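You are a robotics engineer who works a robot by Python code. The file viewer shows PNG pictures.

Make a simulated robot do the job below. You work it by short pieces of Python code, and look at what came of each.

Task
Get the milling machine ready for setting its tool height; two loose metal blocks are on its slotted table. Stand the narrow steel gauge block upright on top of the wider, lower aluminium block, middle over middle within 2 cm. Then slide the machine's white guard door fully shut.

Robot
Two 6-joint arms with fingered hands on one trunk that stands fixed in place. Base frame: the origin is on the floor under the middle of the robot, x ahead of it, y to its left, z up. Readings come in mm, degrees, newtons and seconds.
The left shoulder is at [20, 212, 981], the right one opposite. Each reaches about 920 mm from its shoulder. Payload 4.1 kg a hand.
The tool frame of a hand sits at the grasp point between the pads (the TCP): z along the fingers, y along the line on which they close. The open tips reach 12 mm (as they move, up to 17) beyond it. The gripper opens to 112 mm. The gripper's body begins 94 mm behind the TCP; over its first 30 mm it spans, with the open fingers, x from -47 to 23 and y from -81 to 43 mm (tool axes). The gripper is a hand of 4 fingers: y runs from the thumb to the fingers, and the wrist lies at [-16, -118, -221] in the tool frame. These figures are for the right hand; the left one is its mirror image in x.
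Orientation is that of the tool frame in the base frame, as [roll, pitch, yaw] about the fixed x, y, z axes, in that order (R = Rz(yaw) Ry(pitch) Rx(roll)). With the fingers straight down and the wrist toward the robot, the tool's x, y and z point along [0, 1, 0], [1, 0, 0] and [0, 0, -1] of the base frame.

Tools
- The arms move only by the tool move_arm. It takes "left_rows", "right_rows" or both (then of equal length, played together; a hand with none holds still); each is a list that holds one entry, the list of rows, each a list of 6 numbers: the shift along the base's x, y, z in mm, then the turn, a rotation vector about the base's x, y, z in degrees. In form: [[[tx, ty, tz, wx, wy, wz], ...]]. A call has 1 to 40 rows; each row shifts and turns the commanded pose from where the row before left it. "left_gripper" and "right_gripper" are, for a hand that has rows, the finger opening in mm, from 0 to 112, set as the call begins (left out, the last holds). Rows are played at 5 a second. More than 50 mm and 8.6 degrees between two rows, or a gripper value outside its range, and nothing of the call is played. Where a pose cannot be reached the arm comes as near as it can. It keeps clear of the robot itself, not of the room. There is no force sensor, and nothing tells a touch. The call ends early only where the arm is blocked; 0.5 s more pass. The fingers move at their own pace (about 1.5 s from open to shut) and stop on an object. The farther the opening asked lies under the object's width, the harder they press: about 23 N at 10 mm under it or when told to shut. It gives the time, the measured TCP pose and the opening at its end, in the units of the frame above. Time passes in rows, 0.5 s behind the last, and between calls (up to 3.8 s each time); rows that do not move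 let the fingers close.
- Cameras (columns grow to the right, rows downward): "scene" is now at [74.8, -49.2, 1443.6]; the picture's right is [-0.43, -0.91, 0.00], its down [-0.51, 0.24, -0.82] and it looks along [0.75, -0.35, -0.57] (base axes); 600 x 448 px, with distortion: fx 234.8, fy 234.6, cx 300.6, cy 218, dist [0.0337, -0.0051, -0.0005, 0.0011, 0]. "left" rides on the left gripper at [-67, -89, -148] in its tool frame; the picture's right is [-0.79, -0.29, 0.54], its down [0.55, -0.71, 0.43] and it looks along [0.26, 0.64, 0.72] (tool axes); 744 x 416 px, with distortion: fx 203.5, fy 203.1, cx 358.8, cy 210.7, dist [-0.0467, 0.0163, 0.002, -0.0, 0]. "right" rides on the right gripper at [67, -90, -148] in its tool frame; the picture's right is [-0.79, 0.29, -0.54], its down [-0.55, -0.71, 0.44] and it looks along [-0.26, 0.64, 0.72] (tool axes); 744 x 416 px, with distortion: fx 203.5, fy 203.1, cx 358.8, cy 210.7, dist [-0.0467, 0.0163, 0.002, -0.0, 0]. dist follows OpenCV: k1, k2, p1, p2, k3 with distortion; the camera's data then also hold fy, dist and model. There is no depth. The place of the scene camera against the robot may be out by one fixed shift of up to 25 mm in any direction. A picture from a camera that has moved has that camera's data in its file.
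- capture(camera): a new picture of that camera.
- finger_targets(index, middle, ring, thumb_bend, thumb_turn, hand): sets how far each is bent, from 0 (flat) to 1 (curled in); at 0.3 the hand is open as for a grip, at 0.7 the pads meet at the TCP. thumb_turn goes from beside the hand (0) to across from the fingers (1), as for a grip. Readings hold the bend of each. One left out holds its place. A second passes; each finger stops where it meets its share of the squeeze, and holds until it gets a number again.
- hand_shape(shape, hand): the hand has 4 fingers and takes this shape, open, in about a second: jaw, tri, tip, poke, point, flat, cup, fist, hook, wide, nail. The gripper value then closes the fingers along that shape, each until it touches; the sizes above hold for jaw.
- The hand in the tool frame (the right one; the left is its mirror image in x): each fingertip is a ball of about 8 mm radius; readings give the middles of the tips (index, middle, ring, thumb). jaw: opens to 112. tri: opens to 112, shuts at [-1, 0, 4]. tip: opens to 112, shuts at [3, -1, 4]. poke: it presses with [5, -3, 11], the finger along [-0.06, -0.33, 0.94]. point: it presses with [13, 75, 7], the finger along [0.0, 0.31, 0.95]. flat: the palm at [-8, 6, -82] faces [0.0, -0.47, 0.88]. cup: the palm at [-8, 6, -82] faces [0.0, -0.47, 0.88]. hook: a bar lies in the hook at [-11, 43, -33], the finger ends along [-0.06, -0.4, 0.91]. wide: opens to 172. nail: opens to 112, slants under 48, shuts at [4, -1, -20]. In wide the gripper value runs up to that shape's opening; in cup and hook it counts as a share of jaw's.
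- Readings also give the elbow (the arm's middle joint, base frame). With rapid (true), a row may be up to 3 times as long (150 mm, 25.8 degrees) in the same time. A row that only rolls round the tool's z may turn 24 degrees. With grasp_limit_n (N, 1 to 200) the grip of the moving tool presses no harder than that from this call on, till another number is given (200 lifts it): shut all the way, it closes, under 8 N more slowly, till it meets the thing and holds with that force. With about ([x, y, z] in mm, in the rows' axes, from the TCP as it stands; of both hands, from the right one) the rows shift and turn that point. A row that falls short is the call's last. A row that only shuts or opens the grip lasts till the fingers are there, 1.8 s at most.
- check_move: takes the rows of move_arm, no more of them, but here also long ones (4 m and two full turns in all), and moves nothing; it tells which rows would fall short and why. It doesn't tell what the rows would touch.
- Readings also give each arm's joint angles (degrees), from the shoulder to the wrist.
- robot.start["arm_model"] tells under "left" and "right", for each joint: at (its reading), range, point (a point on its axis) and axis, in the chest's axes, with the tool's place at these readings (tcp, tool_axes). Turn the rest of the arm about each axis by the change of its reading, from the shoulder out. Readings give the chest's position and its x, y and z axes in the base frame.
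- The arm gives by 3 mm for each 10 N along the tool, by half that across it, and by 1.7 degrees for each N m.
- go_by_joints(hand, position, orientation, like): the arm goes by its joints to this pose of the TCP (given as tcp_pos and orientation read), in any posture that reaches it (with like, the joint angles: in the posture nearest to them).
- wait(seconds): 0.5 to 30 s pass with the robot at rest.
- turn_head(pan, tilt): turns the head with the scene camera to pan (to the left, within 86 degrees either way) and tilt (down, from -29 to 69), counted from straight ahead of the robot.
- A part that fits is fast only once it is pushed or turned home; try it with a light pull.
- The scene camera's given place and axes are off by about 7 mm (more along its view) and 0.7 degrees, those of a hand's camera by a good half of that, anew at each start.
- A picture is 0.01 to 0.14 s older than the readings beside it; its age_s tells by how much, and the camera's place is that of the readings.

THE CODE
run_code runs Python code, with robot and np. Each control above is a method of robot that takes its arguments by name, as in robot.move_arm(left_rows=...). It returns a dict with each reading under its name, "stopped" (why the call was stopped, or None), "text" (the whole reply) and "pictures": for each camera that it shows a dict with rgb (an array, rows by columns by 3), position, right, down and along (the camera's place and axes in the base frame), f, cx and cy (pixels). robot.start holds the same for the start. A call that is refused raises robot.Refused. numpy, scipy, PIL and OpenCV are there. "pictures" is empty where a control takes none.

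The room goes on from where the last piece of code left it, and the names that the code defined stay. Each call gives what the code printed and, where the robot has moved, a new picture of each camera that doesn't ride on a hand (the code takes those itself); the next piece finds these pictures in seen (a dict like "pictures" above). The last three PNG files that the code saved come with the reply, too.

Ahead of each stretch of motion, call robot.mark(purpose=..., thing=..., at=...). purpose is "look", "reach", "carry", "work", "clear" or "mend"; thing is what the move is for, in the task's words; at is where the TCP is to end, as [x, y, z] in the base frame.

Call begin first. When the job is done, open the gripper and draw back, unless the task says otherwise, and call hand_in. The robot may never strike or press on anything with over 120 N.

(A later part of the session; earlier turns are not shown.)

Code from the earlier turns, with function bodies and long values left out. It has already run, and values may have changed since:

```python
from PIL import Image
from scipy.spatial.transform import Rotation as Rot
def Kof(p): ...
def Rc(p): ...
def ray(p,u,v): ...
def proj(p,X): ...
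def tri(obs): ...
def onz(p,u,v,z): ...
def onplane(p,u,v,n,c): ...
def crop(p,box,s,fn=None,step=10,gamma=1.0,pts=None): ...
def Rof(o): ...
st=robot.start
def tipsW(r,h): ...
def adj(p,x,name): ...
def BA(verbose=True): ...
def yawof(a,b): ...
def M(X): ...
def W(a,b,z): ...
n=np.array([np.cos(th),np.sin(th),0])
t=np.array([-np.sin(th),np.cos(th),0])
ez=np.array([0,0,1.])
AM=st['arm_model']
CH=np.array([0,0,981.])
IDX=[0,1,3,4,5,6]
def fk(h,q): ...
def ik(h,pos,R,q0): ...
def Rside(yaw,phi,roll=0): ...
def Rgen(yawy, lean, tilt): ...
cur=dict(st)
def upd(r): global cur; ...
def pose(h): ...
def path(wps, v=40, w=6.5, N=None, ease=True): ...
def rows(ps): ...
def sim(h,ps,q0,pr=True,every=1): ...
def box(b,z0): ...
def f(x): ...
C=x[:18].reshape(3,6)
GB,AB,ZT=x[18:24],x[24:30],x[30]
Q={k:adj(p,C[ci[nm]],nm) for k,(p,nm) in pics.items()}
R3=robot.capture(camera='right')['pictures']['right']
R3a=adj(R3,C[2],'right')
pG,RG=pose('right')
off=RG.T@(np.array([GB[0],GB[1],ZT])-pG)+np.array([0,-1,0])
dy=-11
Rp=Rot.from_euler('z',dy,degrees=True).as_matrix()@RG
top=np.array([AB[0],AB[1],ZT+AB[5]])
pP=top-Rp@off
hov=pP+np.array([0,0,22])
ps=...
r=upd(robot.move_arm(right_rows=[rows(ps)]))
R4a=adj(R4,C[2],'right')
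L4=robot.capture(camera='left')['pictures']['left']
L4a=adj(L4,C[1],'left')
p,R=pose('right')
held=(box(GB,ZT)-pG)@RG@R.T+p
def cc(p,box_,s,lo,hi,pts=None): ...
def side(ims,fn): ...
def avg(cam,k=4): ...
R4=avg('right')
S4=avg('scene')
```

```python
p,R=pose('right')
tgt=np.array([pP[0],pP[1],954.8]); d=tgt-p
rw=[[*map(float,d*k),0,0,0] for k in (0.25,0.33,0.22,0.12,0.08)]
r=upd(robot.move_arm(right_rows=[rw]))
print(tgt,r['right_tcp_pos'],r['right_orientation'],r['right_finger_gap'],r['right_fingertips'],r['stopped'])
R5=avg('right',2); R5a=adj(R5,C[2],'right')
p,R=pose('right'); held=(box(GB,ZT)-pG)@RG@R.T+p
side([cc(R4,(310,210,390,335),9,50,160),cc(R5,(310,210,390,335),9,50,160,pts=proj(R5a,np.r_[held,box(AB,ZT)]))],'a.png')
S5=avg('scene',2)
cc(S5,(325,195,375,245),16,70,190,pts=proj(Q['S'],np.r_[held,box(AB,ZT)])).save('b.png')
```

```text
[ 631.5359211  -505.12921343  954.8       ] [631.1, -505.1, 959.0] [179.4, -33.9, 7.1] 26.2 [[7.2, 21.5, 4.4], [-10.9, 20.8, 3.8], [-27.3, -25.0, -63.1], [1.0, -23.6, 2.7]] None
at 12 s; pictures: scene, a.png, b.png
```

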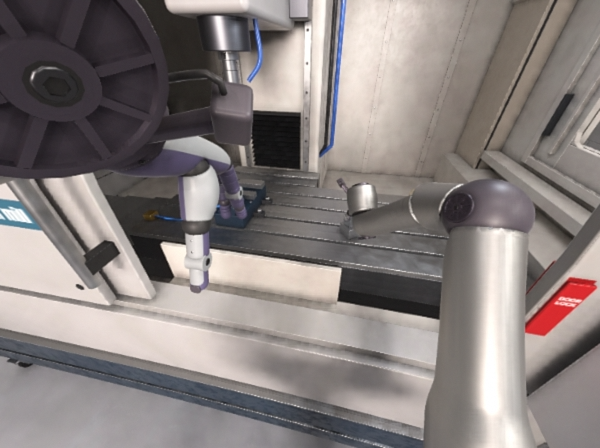

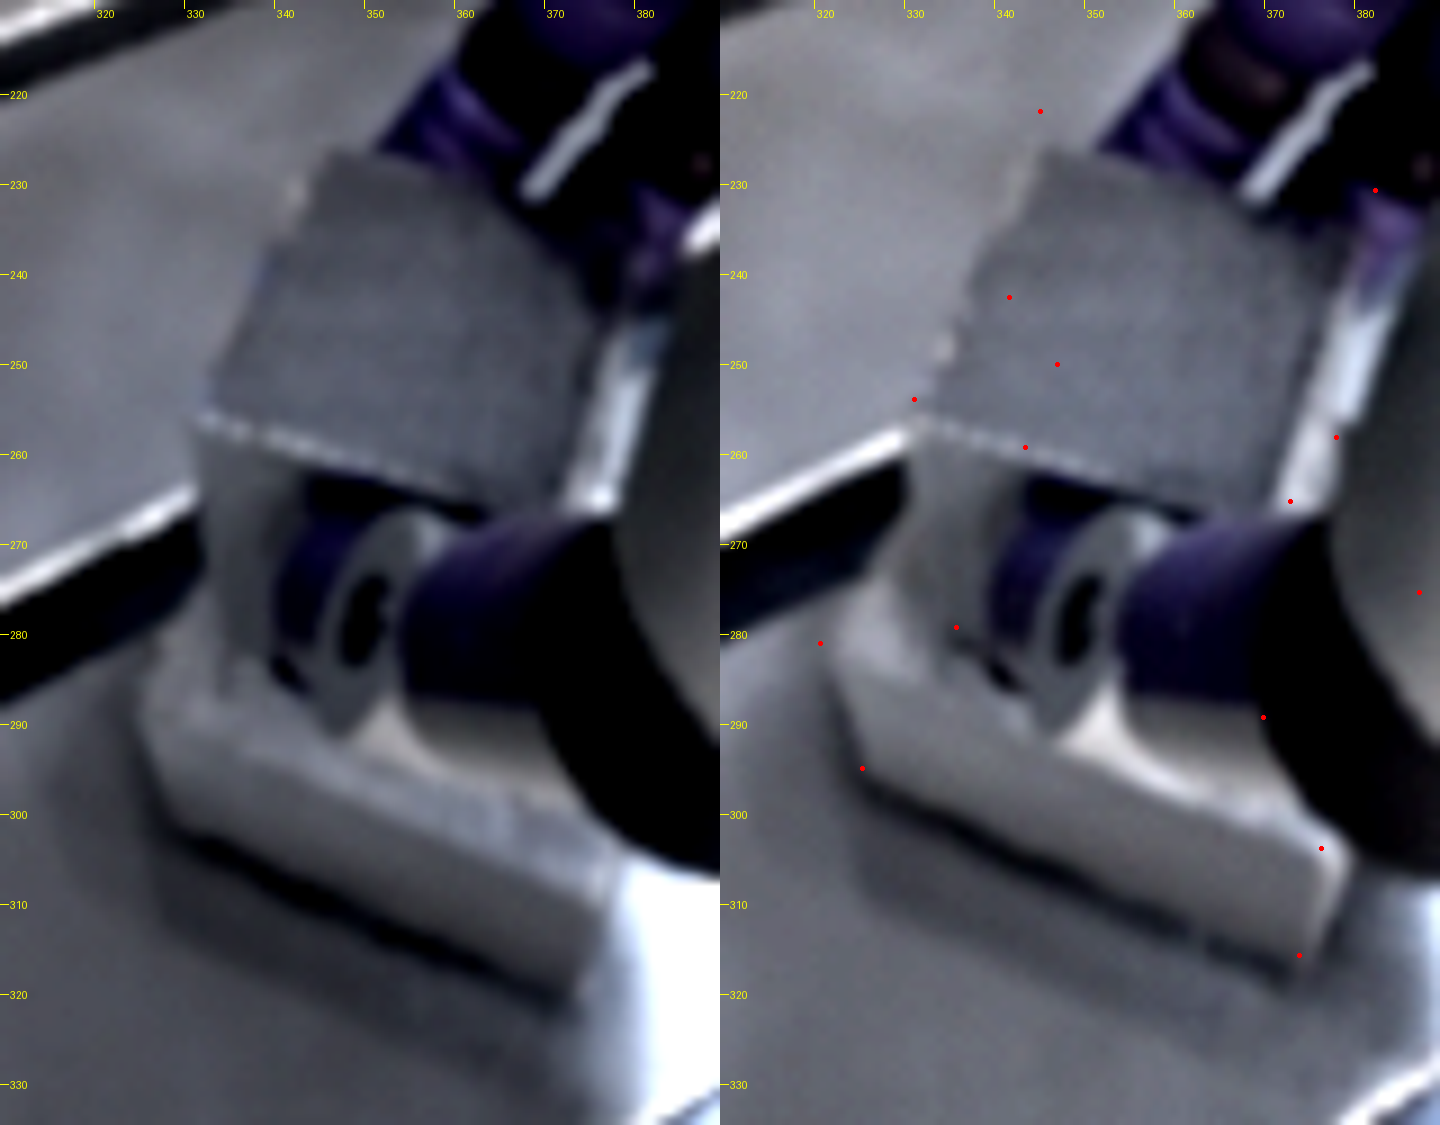

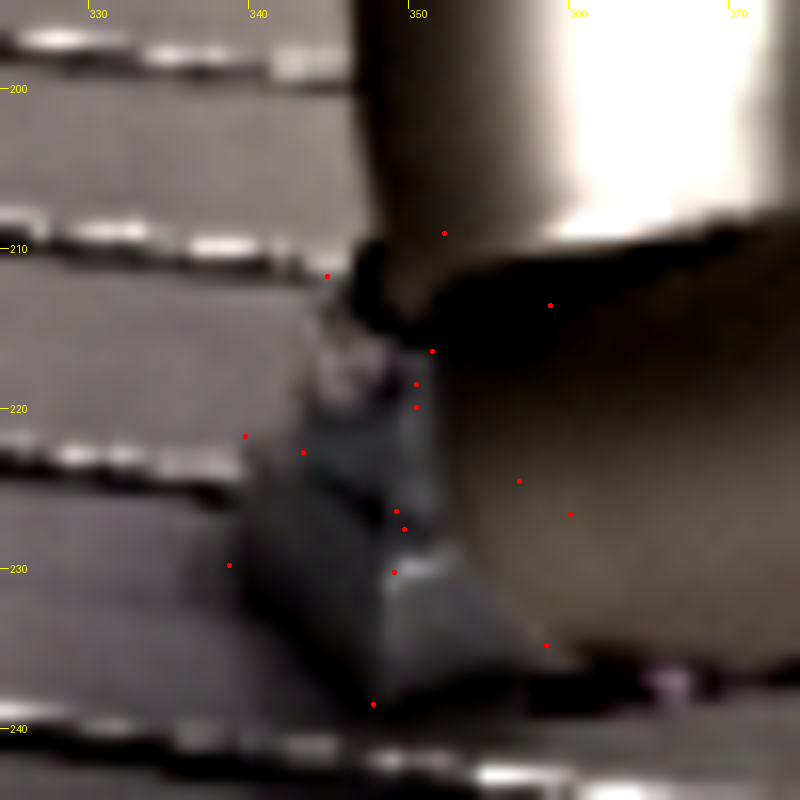

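```python
S2,L2,R2=Q['S'],Q['L'],Q['R']
a,b=onz(S2,505,286.5,ZT),onz(S2,131,235,ZT); print('table front',a,b,yawof(a,b))
a,b=onz(S2,488,261.3,ZT),onz(S2,244,229,ZT); print('slot',a,b,yawof(a,b))
for z in (768,):
  for nm,uv in dict(post_f=(468.5,379.5),post_b=(465,369),lpost_f=(110,304.5),lpost_b=(116,299),door_f=(151,298.5),door_b=(155.5,292),door_f2=(118,293.5),sillback=(170,283),sillback2=(485,341),corner=(525,393)).items():
    print(nm,M(onz(S2,*uv,z)))
print('door_f tri',[M(tri([(S2,151,298.5),(R2,20,110)])[0])],M(onz(R2,20,110,768)))
print('handle bottom',M(tri([(S2,92,285),(L2,284,305)])[0]))
print('bracket',M(tri([(S2,93,274.5),(L2,277.5,301.7)])[0]),M(tri([(S2,85,263),(L2,265,299.5)])[0]),M(tri([(S2,83,255),(L2,260,296)])[0]))
Sa=avg('scene',4); La=avg('left',4)
cc(Sa,(0,160,170,320),7,0,255).save('a.png')
cc(La,(0,140,300,350),5,0,255).save('b.png')
```

```text
table front [ 236.7 -764.   884.8] [955.3 232.5 884.8] 54.2
slot [ 319.8 -823.1  884.8] [ 818.7 -149.6  884.8] 53.47
post_f [ 423.6 -345.   768. ]
post_b [ 447.7 -345.6  768. ]
lpost_f [427.  702.3 768. ]
lpost_b [448.2 700.9 768. ]
door_f [471.1 591.7 768. ]
door_b [496.6 595.3 768. ]
door_f2 [467.9 712.4 768. ]
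sillback [539.8 572.5 768. ]
sillback2 [ 538.4 -426.8  768. ]
corner [ 421.7 -463.5  768. ]
door_f tri [array([495.8, 628.9, 727.8])] [487.9 590.9 768. ]
handle bottom [384.7 631.  929.8]
bracket [378.9 591.  985.9] [ 381.3  595.1 1023.6] [ 389.3  598.1 1040.2]
at 12 s; pictures: a.png, b.png
```

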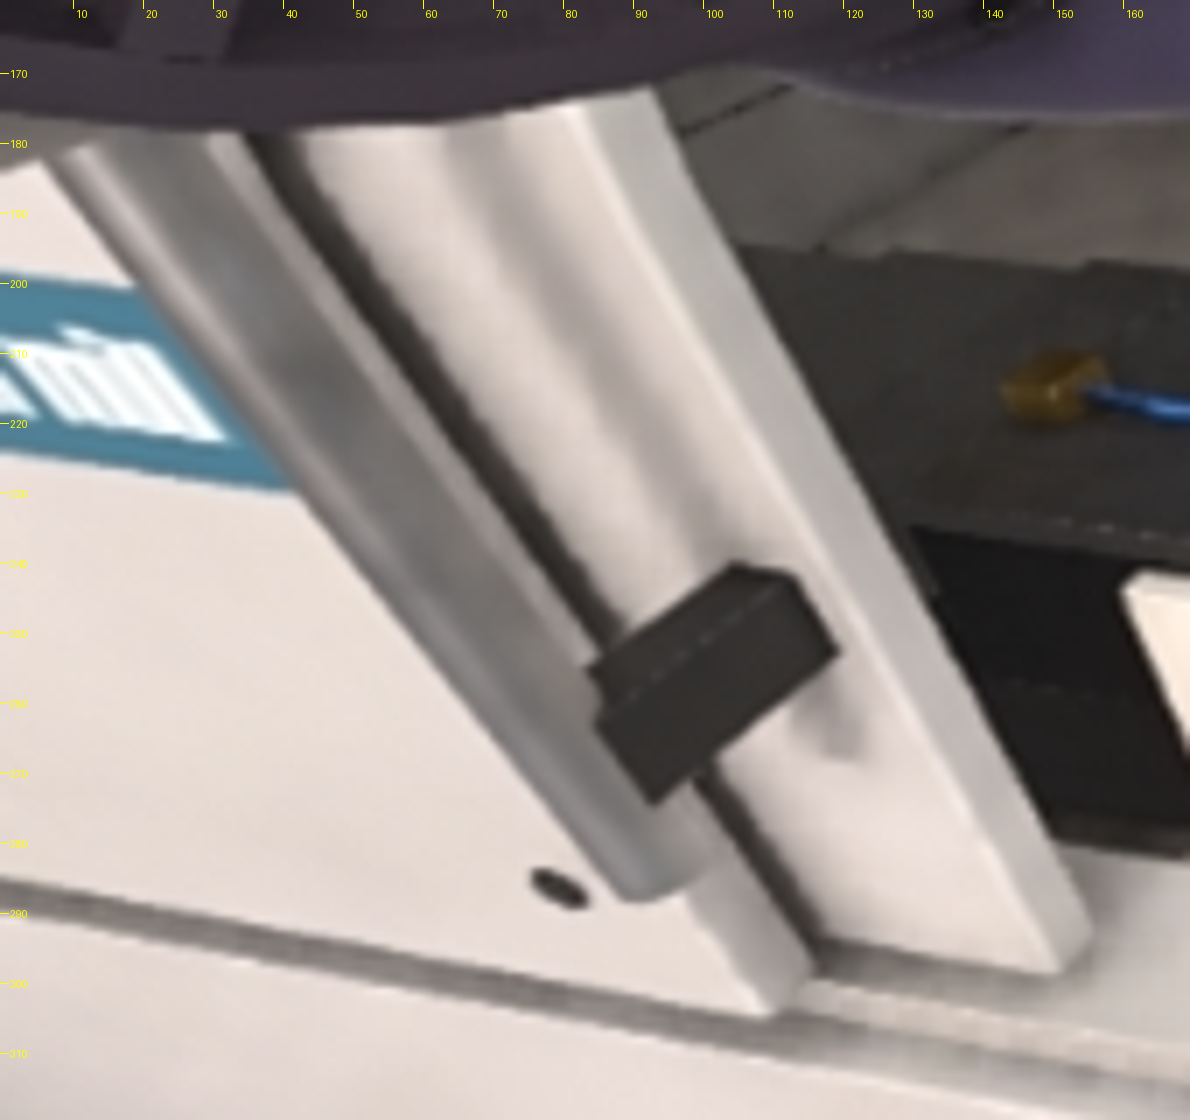

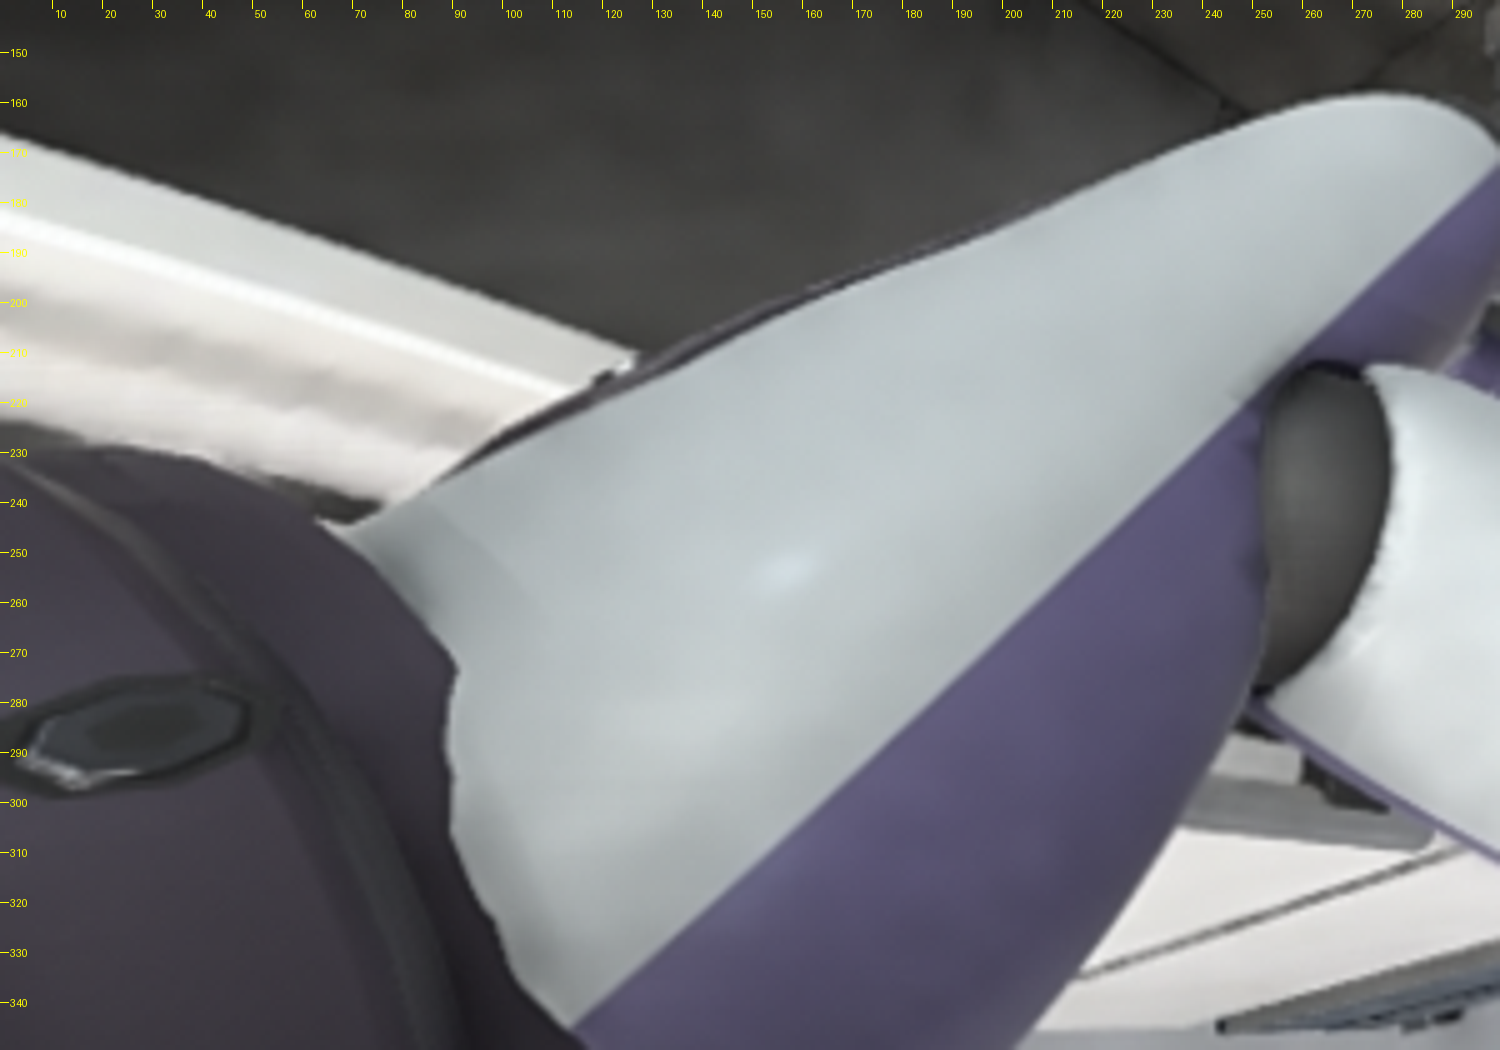

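```python
for uv in ((113,242),(119,252.5),(104,240)): print('on door',M(onplane(S2,*uv,n,471)))
tb=M(onplane(S2,113,242,n,471))[1]
for uv in ((85,263),(93,274.5)): print('bracket outer',M(onplane(S2,*uv,t,tb)))
for uv in ((6,183),(43,230),(86,284),(29,180),(60,226),(83,257)): print('bar edge at n=385',M(onplane(S2,*uv,n,385)))
for uv in ((235,304.5),(280,309.5),(242,294.5),(260,296.5)): print('bar edge L at n=385',M(onplane(L2,*uv,n,385)))
print('cam',M(S2['position']),M(L2['position']))
print('shoulders',M([20,212,981]),M([20,-212,981]))
print('lock',M(onplane(S2,519,330,n,424)),M(onplane(S2,569,277,n,424)),M(onplane(S2,543,335,n,415)))
for uv in ((525,397),(599,343),(548,447)): print('pendant',[M(onplane(S2,*uv,n,k)).tolist() for k in (420,300,200)])
crop(S4,(400,0,600,448),2,'a.png',step=50)
crop(R4,(0,0,744,416),2,'b.png',step=50)
crop(La,(0,0,744,416),2,'c.png',step=50)
```

```text
on door [ 471.   612.5 1008. ]
on door [471.  613.1 969.1]
on door [ 471.   639.  1010.6]
bracket outer [ 391.1  612.5 1007.5]
bracket outer [390.6 612.5 967.1]
bar edge at n=385 [ 385.   651.8 1221.6]
bar edge at n=385 [ 385.   652.3 1107.7]
bar edge at n=385 [385.  649.5 928.8]
bar edge at n=385 [ 385.   588.9 1234.6]
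bar edge at n=385 [ 385.   595.2 1127.3]
bar edge at n=385 [ 385.   593.5 1037.1]
bar edge L at n=385 [ 385.   684.9 1059.8]
bar edge L at n=385 [385.  682.9 902.7]
bar edge L at n=385 [ 385.   596.5 1095.3]
bar edge L at n=385 [ 384.9  590.4 1047.3]
cam [  81.3   14.1 1435. ] [ 206.8   72.  1398.1]
shoulders [-110.   182.3  981. ] [ 142.2 -158.5  981. ]
lock [ 424.  -352.8  990.4] [ 424.  -351.8 1141.7] [ 415.  -382.2 1000.2]
pendant [[420.0, -469.4, 753.2], [300.0, -298.1, 994.7], [200.0, -155.4, 1196.0]]
pendant [[420.0, -470.3, 999.6], [300.0, -298.6, 1153.9], [200.0, -155.7, 1282.4]]
pendant [[420.0, -636.2, 509.8], [300.0, -405.8, 837.6], [200.0, -213.9, 1110.7]]
at 12 s; pictures: a.png, b.png, c.png
```

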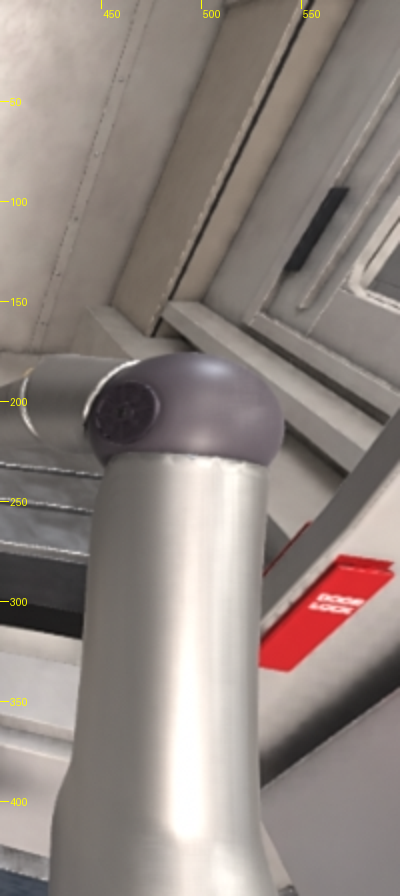

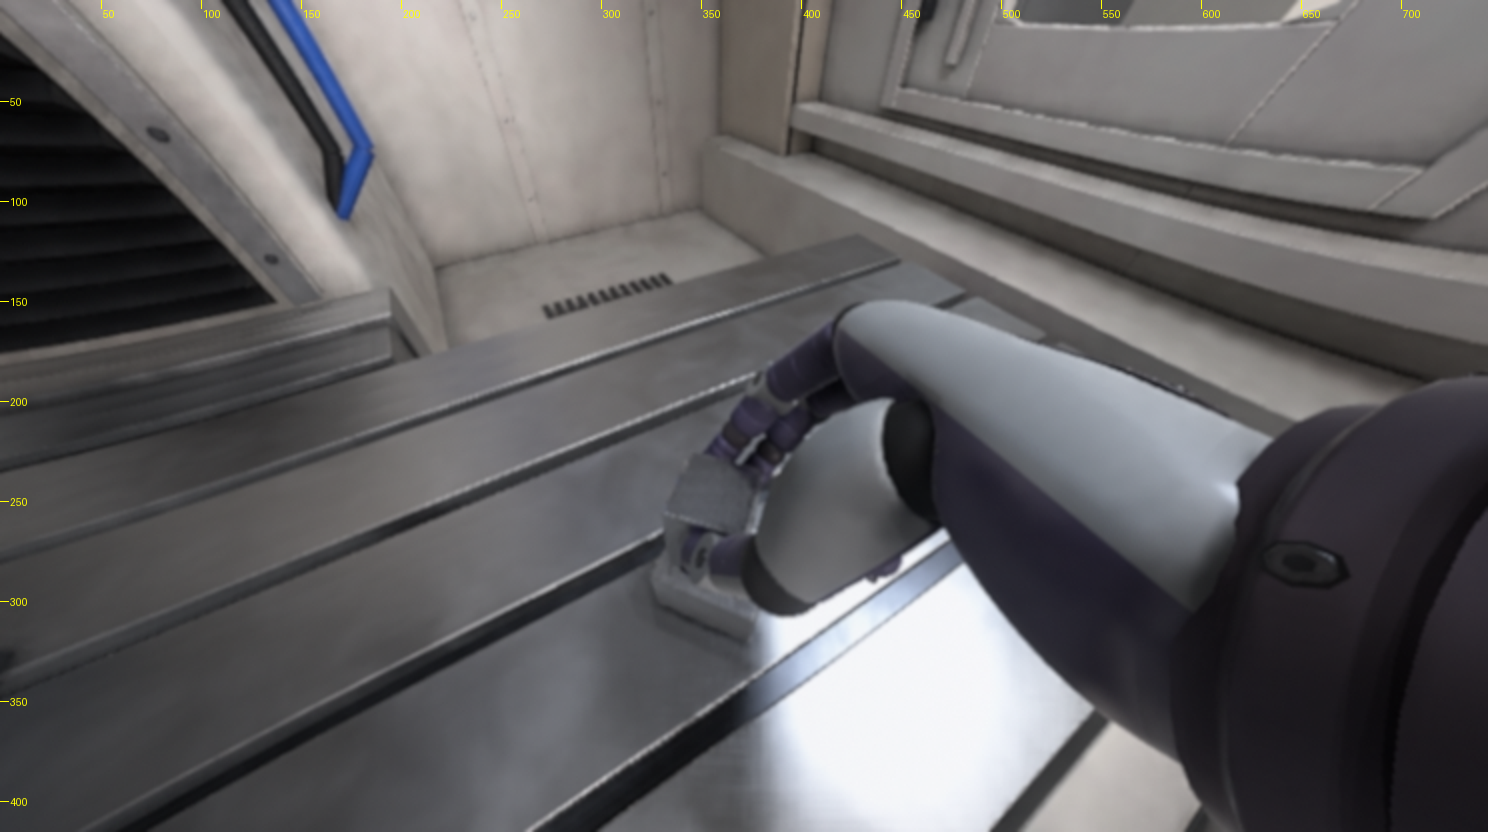

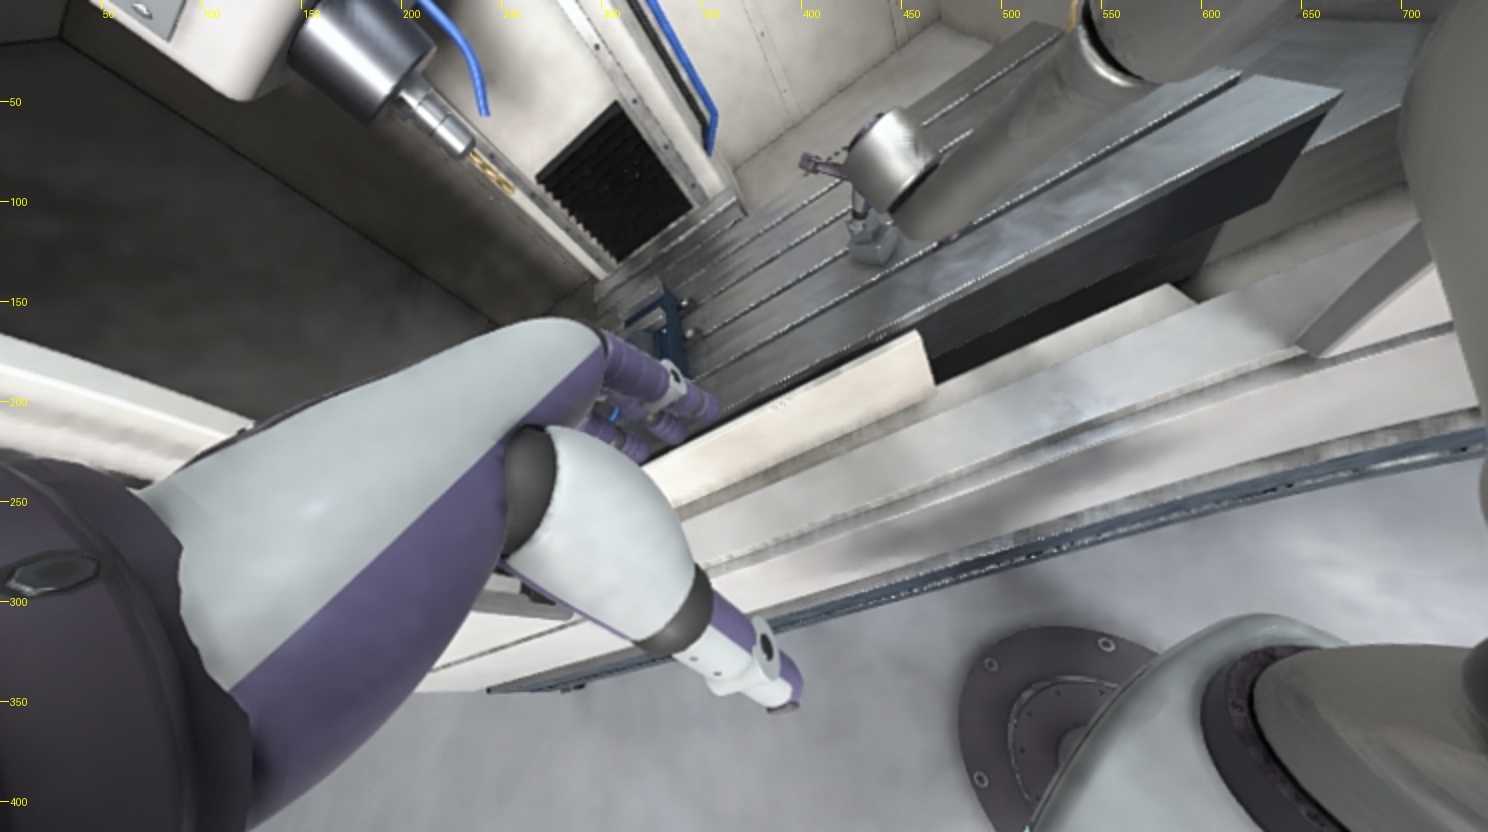

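```python
def Rbar(psi,L,thumb):
    # approach yaw psi from the machine normal (+ left), lean L from straight down; thumb 'L' (on +t side) or 'R'
    a=np.radians(psi); fw=np.cos(a)*n+np.sin(a)*t; lf=-np.sin(a)*n+np.cos(a)*t
    z=np.sin(np.radians(L))*fw-np.cos(np.radians(L))*ez; y=-lf if thumb=='L' else lf
    return np.c_[np.cross(y,z),y,z]
def axd(a,b):
    s=np.linspace(0,1,30)[:,None]; X=a+(b-a)*s; d=np.hypot(X[:,0],X[:,1]); i=d.argmin(); return int(d[i]),int(X[i,2])
def slide(h,q0,ts,psis,Ls,zs,thumb,pre=True):
    q=q0
    p0,R0=pose(h)
    if pre:
        for p,R in path([(p0,R0),(W(387,ts[0],zs[0]),Rbar(psis[0],Ls[0],thumb))],v=80,w=15,ease=False): q,e=ik(h,p,R,q)
    for tt,ps_,L_,z in zip(ts,psis,Ls,zs):
        q,e=ik(h,W(387,tt,z),Rbar(ps_,L_,thumb),q); pts=fk(h,q)[2]
        print(int(tt),int(ps_),q[IDX].round(0),round(e),'el',M(pts[3]).round(0),'wr',M(pts[5]).round(0),'neck',axd(pts[1],pts[3]),axd(pts[3],pts[5]))
ts=np.linspace(626,-320,9); one=np.ones(9)
print('B natural'); slide('left',cur['left_joint angles'],ts,np.linspace(-20,-100,9),60*one,1100*one,'R')
print('B flipped'); slide('left',cur['left_joint angles'],ts,np.linspace(10,-45,9),55*one,1080*one,'L')
print('A'); slide('right',cur['right_joint angles'],ts,np.linspace(90,-35,9),60*one,1100*one,'L')
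```

```text
B natural
626 -20 [ 3. 24. 80. 32. 16. 14.] 0 el [ -33.  390. 1282.] wr [ 159.  583. 1196.] neck (212, 981) (391, 1282)
507 -30 [-3. 17. 94. 46. 15. -2.] 0 el [ -61.  357. 1308.] wr [ 155.  505. 1196.] neck (212, 981) (362, 1307)
389 -40 [-12.  13. 104.  56.  14. -12.] 0 el [ -77.  331. 1323.] wr [ 158.  428. 1196.] neck (212, 981) (339, 1322)
271 -50 [-22.  12. 111.  64.  13. -19.] 0 el [ -78.  310. 1331.] wr [ 168.  348. 1196.] neck (212, 981) (317, 1317)
153 -60 [-35.  14. 113.  72.  11. -24.] 0 el [ -60.  287. 1336.] wr [ 185.  267. 1196.] neck (212, 981) (281, 1288)
34 -70 [-46.  20. 110.  79.  10. -28.] 0 el [ -26.  254. 1338.] wr [ 208.  182. 1196.] neck (212, 981) (234, 1279)
-83 -80 [-58.  28. 103.  77.  10. -22.] 0 el [  14.  200. 1334.] wr [ 236.   93. 1196.] neck (195, 1211) (186, 1290)
-201 -90 [-69.  39.  90.  65.  13.  -6.] 0 el [  48.  129. 1316.] wr [ 269.   -2. 1196.] neck (137, 1304) (135, 1303)
-320 -100 [-77.  52.  71.  50.  19.  11.] 0 el [  79.   49. 1275.] wr [ 305. -103. 1196.] neck (85, 1224) (92, 1275)
B flipped
626 10 [  10.   56.    4.   43.  100. -135.] 1 el [  83.  468. 1126.] wr [ 196.  711. 1220.] neck (212, 981) (474, 1126)
507 3 [   2.   34.   57.   42.   78. -153.] 0 el [  15.  410. 1250.] wr [ 209.  616. 1220.] neck (212, 981) (410, 1249)
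389 -3 [  -7.   26.   77.   44.   69. -158.] 0 el [  -7.  366. 1290.] wr [ 223.  519. 1220.] neck (212, 981) (366, 1289)
271 -10 [ -19.   22.   90.   47.   61. -159.] 0 el [ -14.  329. 1311.] wr [ 240.  419. 1220.] neck (212, 981) (329, 1311)
153 -17 [ -32.   23.   96.   50.   54. -159.] 0 el [  -5.  292. 1323.] wr [ 259.  317. 1220.] neck (212, 981) (292, 1322)
34 -24 [ -45.   27.   96.   54.   49. -157.] 0 el [  18.  248. 1326.] wr [ 279.  213. 1220.] neck (212, 1016) (247, 1318)
-83 -31 [ -57.   34.   89.   56.   47. -154.] 0 el [  49.  189. 1320.] wr [ 301.  107. 1220.] neck (186, 1202) (195, 1316)
-201 -38 [ -67.   44.   76.   56.   47. -148.] 0 el [  80.  117. 1297.] wr [ 325.   -3. 1220.] neck (136, 1242) (141, 1296)
-320 -45 [ -75.   59.   53.   51.   53. -137.] 0 el [ 109.   34. 1246.] wr [ 349. -115. 1220.] neck (89, 1172) (113, 1245)
A
626 90 [-45.  62.  63. -92.  36. 162.] 0 el [ 234.  130. 1200.] wr [ 269.  426. 1196.] neck (183, 1056) (268, 1199)
507 74 [-49.  48.  86. -88.  55. 172.] 22 el [ 219.   68. 1268.] wr [ 225.  362. 1224.] neck (185, 1109) (229, 1268)
389 58 [-53.  38.  97. -76.  70. 172.] 49 el [ 206.   14. 1307.] wr [ 203.  307. 1254.] neck (188, 1160) (206, 1306)
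271 43 [-55.  28. 107. -66.  82. 172.] 76 el [ 205.  -48. 1333.] wr [ 202.  244. 1280.] neck (202, 1162) (204, 1323)
153 27 [-56.  15. 117. -58.  91. 172.] 102 el [ 212. -127. 1347.] wr [ 218.  166. 1300.] neck (212, 981) (214, 1327)
34 11 [-54.   1. 127. -54.  99. 172.] 124 el [ 219. -223. 1341.] wr [ 242.   71. 1312.] neck (212, 981) (235, 1320)
-83 -3 [-47. -16. 136. -54. 106. 172.] 137 el [ 208. -322. 1311.] wr [ 270.  -32. 1309.] neck (212, 981) (270, 1309)
-201 -19 [-31. -31. 144. -61. 108. 172.] 130 el [ 147. -397. 1269.] wr [ 286. -135. 1288.] neck (212, 981) (315, 1287)
-320 -35 [ -1. -40. 147. -70.  96. 172.] 101 el [  35. -372. 1269.] wr [ 285. -212. 1273.] neck (212, 981) (332, 1271)
at 12 s; pictures: none, as the robot has not moved
```

```python
qs=st['right_joint angles']
def ikc(h,pos,R,q0,pose0):
    q=q0
    for p,Rm in path([pose0,(pos,R)],v=120,w=25,ease=False)[1:]: q,e=ik(h,p,Rm,q)
    return q,e
ps0=(np.array(st['right_tcp_pos']),Rof(st['right_orientation']))
def Rm_(yy,lean,tilt): return Rgen(yy-36.5,lean,tilt)
print('closing yaw rel. n, lean, tilt')
for yy,le,ti,z in [(-90,35,0,1220),(-90,35,20,1220),(-100,35,0,1220),(-75,35,20,1220),(-90,35,20,1350),(-60,0,20,1220),(-60,0,35,1220),(-45,0,35,1220),(-60,0,45,1220),(-45,0,50,1220),(-70,0,45,1220),(-60,0,45,1100),(-45,-20,45,1220)]:
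    R=Rm_(yy,le,ti); out=[]
    for tt in (120,-100,-310):
        q,e=ikc('right',W(387,tt,z),R,qs,ps0); pts=fk('right',q)[2]
        out.append(f"{q[IDX].round(0)} e{e:.0f}")
    print(yy,le,ti,z,*out,'el',M(pts[3]).round(0),'wr',M(pts[5]).round(0))
for L_,psi in ((45,0),(50,-10),(40,-10)):
    print('left',L_,psi); slide('left',cur['left_joint angles'],np.linspace(626,100,5),[psi]*5,[L_]*5,[1130]*5,'R')
```

```text
closing yaw rel. n, lean, tilt
-90 35 0 1220 [-54.  20.  89. -47. 115. 172.] e61 [-49. -12. 118. -48. 115. 172.] e64 [-27. -37. 124. -65. 115. 146.] e45 el [ 117. -418. 1250.] wr [ 288. -217. 1386.]
-90 35 20 1220 [-54.  22. 100. -53. 115. 172.] e84 [-47.  -7. 128. -55. 115. 172.] e89 [-23. -36. 138. -79. 115. 144.] e51 el [ 112. -406. 1259.] wr [ 281. -172. 1328.]
-100 35 0 1220 [-51.  21.  86. -45. 115. 172.] e90 [-44. -10. 114. -47. 115. 172.] e84 [-22. -34. 124. -64. 115. 154.] e49 el [ 114. -396. 1268.] wr [ 307. -202. 1382.]
-75 35 20 1220 [-58.  20. 105. -57. 115. 171.] e46 [-54. -12. 133. -60. 115. 165.] e65 [-34. -42. 140. -82. 115. 133.] e45 el [ 124. -445. 1220.] wr [ 248. -198. 1330.]
-90 35 20 1350 [-57.  17.  88. -69. 115. 157.] e130 [-47. -11. 110. -77. 115. 144.] e136 [-25. -30. 114. -93. 115. 121.] e83 el [ 134. -387. 1277.] wr [ 290. -190. 1438.]
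-60 0 20 1220 [-53.  21.  93. -50. 115. 139.] e71 [-45.  -7. 119. -54. 115. 131.] e73 [-23. -32. 125. -72. 115. 102.] e36 el [ 125. -389. 1275.] wr [ 307. -180. 1382.]
-60 0 35 1220 [-53.  23. 101. -58. 115. 138.] e94 [-44.  -6. 128. -62. 115. 132.] e93 [-22. -33. 138. -84. 115. 108.] e43 el [ 118. -392. 1272.] wr [ 287. -153. 1325.]
-45 0 35 1220 [-56.  22. 104. -63. 115. 130.] e56 [-51. -10. 131. -66. 115. 125.] e65 [-34. -39. 141. -87. 115.  98.] e35 el [ 130. -434. 1233.] wr [ 248. -177. 1325.]
-60 0 45 1220 [-53.  23. 106. -64. 115. 137.] e110 [-43.  -5. 133. -68. 115. 132.] e106 [-19. -33. 147. -93. 115. 112.] e43 el [ 109. -391. 1272.] wr [ 273. -143. 1286.]
-45 0 50 1220 [-56.  22. 113. -72. 115. 131.] e77 [-49. -10. 141. -77. 115. 126.] e83 [-31. -40. 147. -96. 115.  99.] e39 el [ 122. -432. 1235.] wr [ 236. -165. 1299.]
-70 0 45 1220 [-52.  24. 104. -59. 115. 142.] e136 [-40.  -3. 131. -64. 115. 137.] e126 [-12. -29. 145. -91. 115. 117.] e55 el [ 111. -364. 1292.] wr [ 303. -136. 1284.]
-60 0 45 1100 [-51.  35. 112. -50. 115. 157.] e61 [-48.  13. 146. -43. 115. 168.] e31 [-18. -23. 147. -70. 115. 130.] e66 el [ 148. -346. 1304.] wr [ 319. -108. 1254.]
-45 -20 45 1220 [-52.  24. 105. -66. 115. 120.] e115 [-42.  -4. 132. -70. 115. 117.] e108 [-18. -31. 147. -94. 115.  99.] e41 el [ 114. -380. 1281.] wr [ 281. -134. 1282.]
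left 45 0
626 0 [ -6.  21.  96. -78.  25. 128.] 0 el [ -37.  358. 1303.] wr [ 219.  508. 1275.] neck (212, 981) (360, 1302)
494 0 [-20.  13. 114. -91.  36. 151.] 0 el [ -68.  317. 1328.] wr [ 219.  376. 1275.] neck (212, 981) (323, 1327)
363 0 [-39.  12. 123. -87.  50. 163.] 0 el [ -70.  280. 1340.] wr [ 219.  245. 1275.] neck (212, 981) (269, 1317)
231 0 [-58.  18. 122. -77.  63. 171.] 0 el [ -46.  227. 1347.] wr [ 219.  113. 1275.] neck (212, 981) (190, 1314)
100 0 [-75.  28. 111. -65.  73. 172.] 6 el [ -16.  149. 1342.] wr [ 223.  -17. 1281.] neck (149, 1341) (113, 1320)
left 50 -10
626 -10 [ -2.  20.  96. -69.  11. 115.] 0 el [ -48.  367. 1300.] wr [ 189.  541. 1260.] neck (212, 981) (369, 1300)
494 -10 [ -11.   11.  117. -109.   19.  161.] 0 el [ -89.  328. 1325.] wr [ 189.  409. 1260.] neck (212, 981) (340, 1324)
363 -10 [ -30.    8.  128. -104.   35.  170.] 0 el [ -98.  294. 1338.] wr [ 189.  278. 1260.] neck (212, 981) (288, 1305)
231 -10 [-53.  12. 129. -88.  50. 172.] 6 el [ -75.  252. 1347.] wr [ 193.  148. 1268.] neck (212, 981) (207, 1303)
100 -10 [-72.  22. 119. -73.  62. 172.] 15 el [ -40.  180. 1348.] wr [ 198.   18. 1278.] neck (184, 1348) (126, 1314)
left 40 -10
626 -10 [ -7.  23.  86. -50.  27.  91.] 0 el [ -24.  361. 1298.] wr [ 214.  536. 1289.] neck (212, 981) (361, 1298)
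494 -10 [-19.  13. 109. -77.  30. 127.] 0 el [ -68.  319. 1327.] wr [ 214.  405. 1289.] neck (212, 981) (325, 1326)
363 -10 [-36.  11. 120. -81.  42. 146.] 0 el [ -79.  285. 1339.] wr [ 214.  274. 1289.] neck (212, 981) (281, 1323)
231 -10 [-56.  15. 122. -75.  55. 157.] 0 el [ -60.  241. 1347.] wr [ 214.  142. 1289.] neck (212, 981) (206, 1318)
100 -10 [-72.  25. 114. -66.  65. 163.] 0 el [ -30.  170. 1346.] wr [ 214.   10. 1289.] neck (172, 1346) (125, 1322)
at 12 s; pictures: none, as the robot has not moved
```

```python
p,R=pose('right')
cmd=np.array([pP[0],pP[1],954.8])
end=W(715,-60,1085)
ps=path([(cmd,R),(cmd+np.array([-12,-2,45]),R),(end,R)],v=30)
sim('right',ps,cur['right_joint angles'],every=3)
robot.mark(purpose="clear",thing="steel gauge block",at=[float(x) for x in end.round(0)])
r=upd(robot.move_arm(right_rows=[[[0,0,0,0,0,0]]*3+rows(ps)],right_gripper=72))
print(end,r['right_tcp_pos'],r['right_orientation'],r['right_finger_gap'],r['stopped'])
R6=avg('right',2); R6a=adj(R6,C[2],'right')
GB2=np.array([AB[0],AB[1],GB[2]+dy,32,32,GB[5]])
pts=np.r_[box(GB2,ZT+AB[5]),box(AB,ZT)]
uv=proj(R6a,pts); c=uv.mean(0).astype(int)
cc(R6,(c[0]-50,c[1]-50,c[0]+50,c[1]+50),9,30,200,pts=uv).save('a.png')
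L6=avg('left',2); L6a=adj(L6,C[1],'left')
cc(L6,(400,80,470,145),12,50,200,pts=proj(L6a,pts)).save('b.png')
```

```text
0 [808. -30. 955.] [  17.   27.  104. -104.   35.  159.] 0.0 el [ 396. -176. 1255.] wr [ 626.  -37. 1128.]
3 [ 797.  -41. 1008.] [ 15.  22. 103. -93.  36. 147.] 0.0 el [ 368. -184. 1278.] wr [ 615.  -48. 1181.]
6 [ 743.  -56. 1069.] [  9.  11. 109. -85.  41. 140.] 0.0 el [ 310. -208. 1311.] wr [ 561.  -62. 1243.]
[ 539.06828814 -473.52970416 1085.        ] [538.9, -473.3, 1084.0] [179.7, -33.9, 6.9] 73.3 None
at 16 s; pictures: scene, a.png, b.png
```

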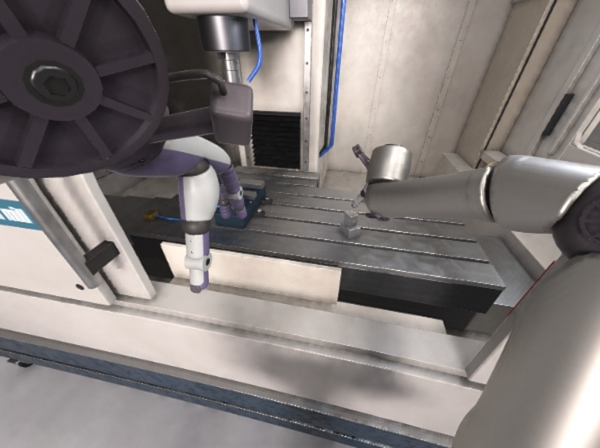

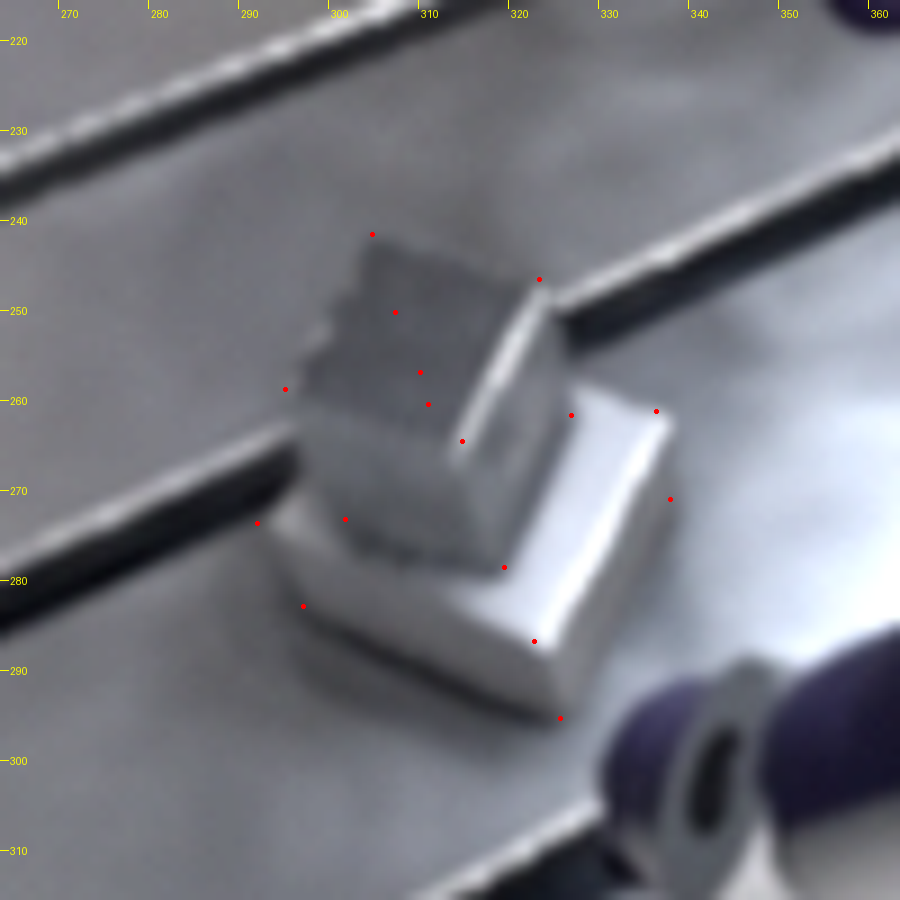

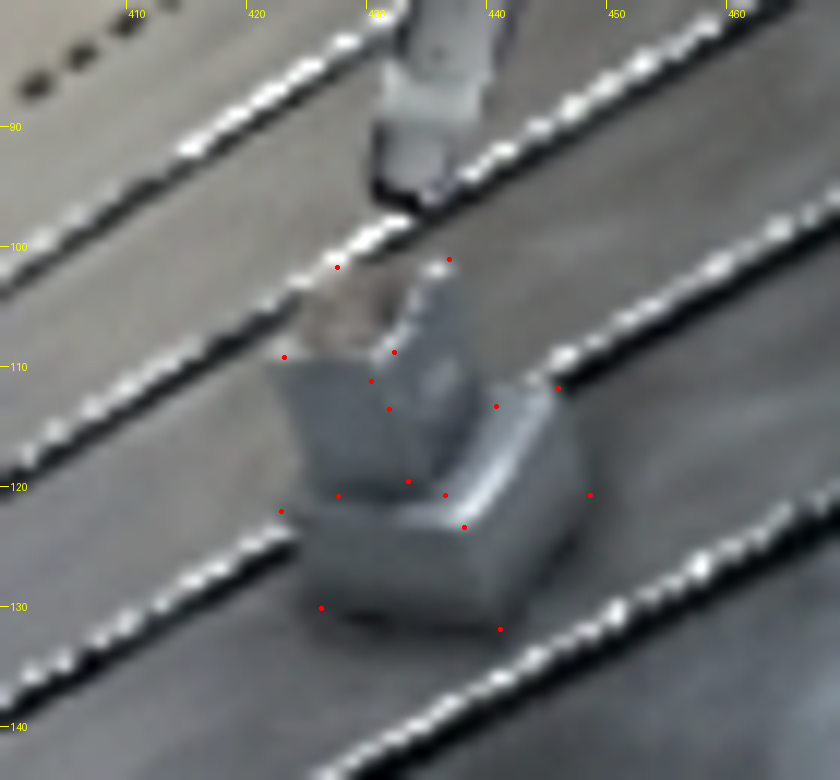

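```python
robot.mark(purpose="look",thing="guard door's closing side")
r=upd(robot.turn_head(pan=-84,tilt=22))
S7=avg('scene',2); print({k:v for k,v in S7.items() if k!='rgb'})
crop(S7,(0,0,600,448),2,'a.png',step=50)
```

```text
{'position': array([ -16.9, -122.9, 1469.8]), 'right': array([-0.9944, -0.1057,  0.    ]), 'down': array([-0.0395,  0.3711, -0.9277]), 'along': array([ 0.0981, -0.9225, -0.3732]), 'f': 234.8, 'cx': 300.6, 'cy': 218.0, 'fy': 234.6, 'dist': array([ 0.0337, -0.0051, -0.0005,  0.0011,  0.    ]), 'model': 'radial', 'age_s': 0.064}
at 18 s; pictures: scene, a.png
```

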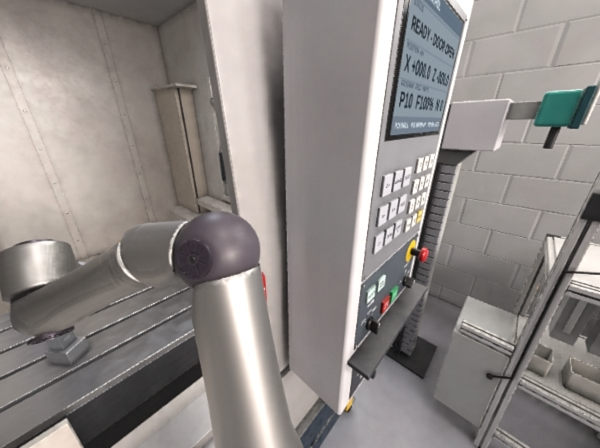

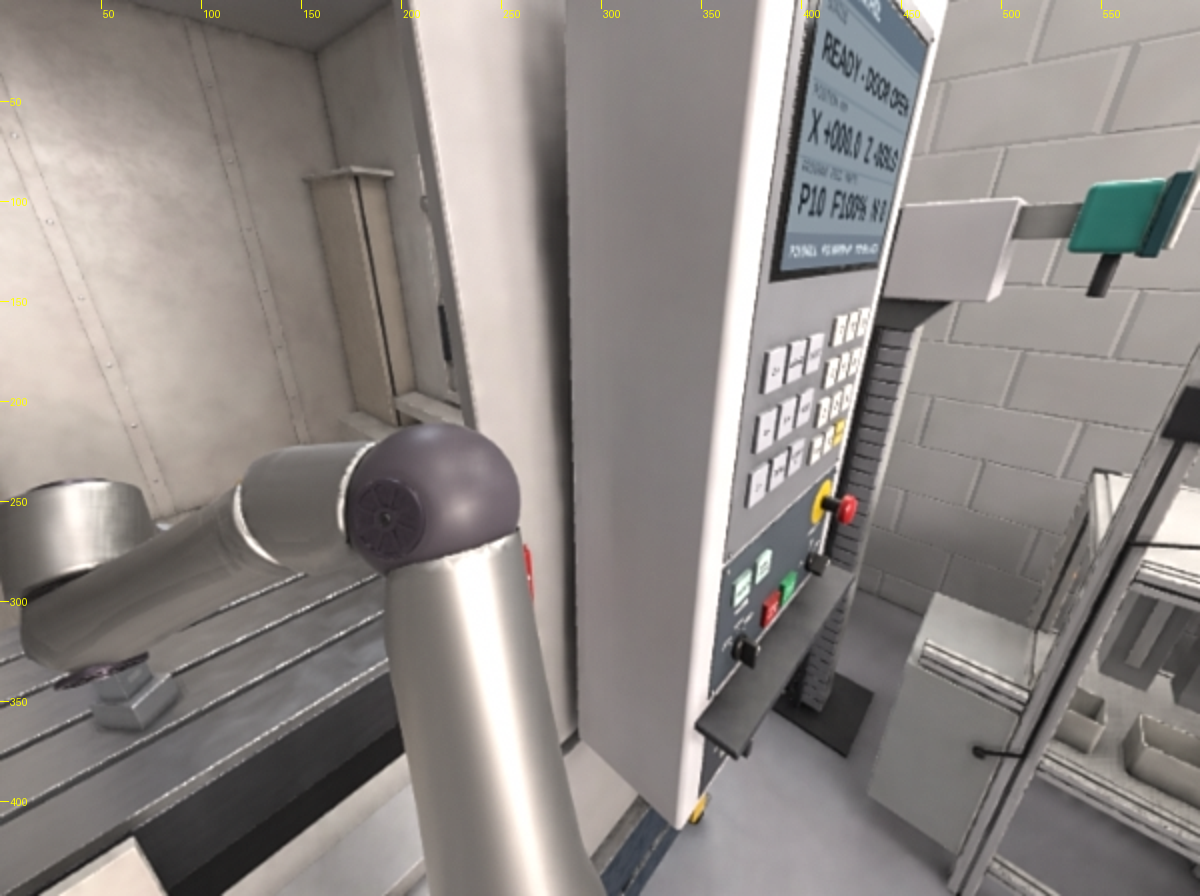

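```python
S7a=adj(S7,C[0],'scene')
print('pend back bottom',M(tri([(S7a,290,370),(S2,525,397)])[0]),tri([(S7a,290,370),(S2,525,397)])[1])
for uv in ((290,370),(338,415),(376,5),(283,5)): print(M(onplane(S7a,*uv,t,-468)))
for uv in ((238,212),(205,2)): print('post edge',M(onplane(S7a,*uv,n,424)))
print('stack',proj(S7a,[AB[0],AB[1],ZT+AB[5]]))
# fast kinematics
def rodr(a,th_):
    c,s=np.cos(th_),np.sin(th_); K=np.array([[0,-a[2],a[1]],[a[2],0,-a[0]],[-a[1],a[0],0]])
    return np.eye(3)+s[:,None,None]*K+(1-c)[:,None,None]*(K@K)
def fkb(h,q):
    m=AM[h]; N=len(q); R=np.tile(np.eye(3),(N,1,1)); p=np.zeros((N,3)); pts=[];axs=[]
    for j,i in enumerate(IDX):
        a=np.array(m['axis'][i]); a=a/np.linalg.norm(a); c=np.array(m['point'][i])
        pts.append(R@c+p+CH); axs.append(R@a)
        Ri=rodr(a,np.radians(q[:,j]-m['at'][i])); p=np.einsum('nij,nj->ni',R,c-Ri@c)+p; R=R@Ri
    return R@np.array(m['tcp'])+p+CH,R@np.array(m['tool_axes']).T,np.stack(pts,1),np.stack(axs,1)
def ikb(h,pos,Rt,q0,it=40):
    q=np.array(q0,float).copy()
    for _ in range(it):
        p,R,pts,axs=fkb(h,q)
        e=np.c_[pos-p,200*Rot.from_matrix(Rt@R.transpose(0,2,1)).as_rotvec()]
        J=np.concatenate([np.cross(axs,p[:,None]-pts),200*axs],2).transpose(0,2,1)
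        dq=np.einsum('nji,nj->ni',J,np.linalg.solve(J@J.transpose(0,2,1)+100*np.eye(6),e[...,None])[...,0])
        dq=np.degrees(dq); m=np.abs(dq).max(1,keepdims=True); q+=dq*np.minimum(1,20/(m+1e-9))
    q=(q+180)%360-180
    return q,np.linalg.norm(e,axis=1),pts
RG6=np.array(AM['right']['range'])[IDX]
import itertools
def scan(h,tt,zs,psis,Ls,thumbs,seed):
    keys=list(itertools.product(zs,psis,Ls,thumbs))
    pos=np.array([W(387,tt,k[0]) for k in keys]); Rt=np.array([Rbar(k[1],k[2],k[3]) for k in keys])
    q,e,pts=ikb(h,pos,Rt,np.tile(seed,(len(keys),1)),60)
    return keys,q,e,pts
keys,q,e,pts=scan('right',-320,(1100,1250,1400,1500),range(-60,61,20),(40,65,90,115),'LR',np.array(st['right_joint angles'])[IDX])
for k,qq,ee,pp in zip(keys,q,e,pts):
    if qq[4]<0: qq=qq.copy(); qq[4]*=-1; qq[3]+=180; qq[5]+=180; qq=(qq+180)%360-180
    el,wr=M(pp[2]),M(pp[4])
    if ee<1 and np.all(qq>RG6[:,0]+2) and np.all(qq<RG6[:,1]-2) and not(wr[1]<-410 and wr[0]>190): print(k,qq.round(0),el.round(0),wr.round(0))
```

```text
pend back bottom [ 376.8 -412.7  830.9] [4.1, 4.1]
[ 430.2 -468.   716.7]
[ 245.9 -468.   719.6]
[ 253.1 -468.  1605.5]
[ 432.6 -468.  1648.4]
post edge [ 424.  -330.1 1302.2]
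post edge [ 424.1 -314.2 1608. ]
stack [[ 65.83903747 342.58274341]]
(1100, -40, 40, 'R') [-30. -65. 142. -58.  77.  -7.] [  45. -498. 1104.] [ 212. -327. 1280.]
(1100, -20, 40, 'R') [-41. -71. 133. -48.  84. -26.] [  94. -522. 1052.] [ 225. -387. 1280.]
(1100, 60, 40, 'L') [-42. -76. 138. -61.  93.  94.] [  88. -526. 1021.] [ 207. -395. 1259.]
(1250, -20, 40, 'R') [ -5. -48.  98. -22.  76. -58.] [  10. -402. 1232.] [ 225. -387. 1430.]
(1250, 40, 40, 'L') [ 68. -45. 102.  15.  57.  26.] [   5. -126. 1328.] [ 192. -329. 1409.]
(1250, 40, 65, 'L') [ -4. -67. 130. -58.  54. 108.] [ -72. -419. 1143.] [ 152. -363. 1329.]
(1250, 60, 40, 'L') [-14. -54. 107. -45.  80.  74.] [  14. -440. 1190.] [ 207. -395. 1409.]
(1250, 60, 65, 'L') [-28. -69. 119. -52.  70.  93.] [  25. -498. 1084.] [ 181. -441. 1328.]
(1400, -60, 115, 'R') [ -50.  -45.  142. -125.  103.  -29.] [ 180. -466. 1191.] [ 181. -199. 1322.]
(1400, 40, 90, 'L') [  9. -61. 117. -48.  31. 112.] [ -87. -362. 1196.] [ 142. -372. 1384.]
(1400, 40, 115, 'L') [ -41.  -70.  139. -114.   62.  168.] [  94. -522. 1056.] [ 163. -354. 1292.]
(1400, 60, 40, 'L') [ 33. -27.  50.  -3.  94.  36.] [  78. -266. 1333.] [ 207. -395. 1559.]
(1400, 60, 65, 'L') [ -3. -46.  80. -26.  73.  69.] [  13. -391. 1243.] [ 181. -441. 1478.]
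(1400, 60, 90, 'L') [-20. -62. 106. -44.  50.  99.] [   9. -470. 1139.] [ 174. -453. 1384.]
(1400, 60, 115, 'L') [-46. -75. 130. -92.  48. 149.] [ 112. -529. 1022.] [ 188. -429. 1292.]
(1500, -60, 115, 'R') [ -62.  -35.  120. -129.  105.  -47.] [ 231. -421. 1232.] [ 181. -199. 1422.]
(1500, 0, 115, 'L') [ -47.  -39.  126. -134.  110.  167.] [ 175. -443. 1222.] [ 193. -202. 1392.]
(1500, 40, 90, 'L') [ 34. -47.  82.   4.  44.  71.] [ -41. -252. 1294.] [ 142. -372. 1484.]
(1500, 40, 115, 'L') [ 28. -55. 109.  -6.   5.  93.] [ -82. -276. 1256.] [ 163. -354. 1392.]
(1500, 60, 65, 'L') [ 14. -17.  15.  -8. 105.  54.] [ 152. -288. 1332.] [ 181. -440. 1578.]
(1500, 60, 90, 'L') [ -3. -46.  75. -19.  58.  80.] [  15. -390. 1246.] [ 174. -453. 1484.]
(1500, 60, 115, 'L') [-30. -60. 111. -75.  35. 139.] [  57. -490. 1132.] [ 188. -429. 1392.]
at 18 s; pictures: none, as the robot has not moved
```

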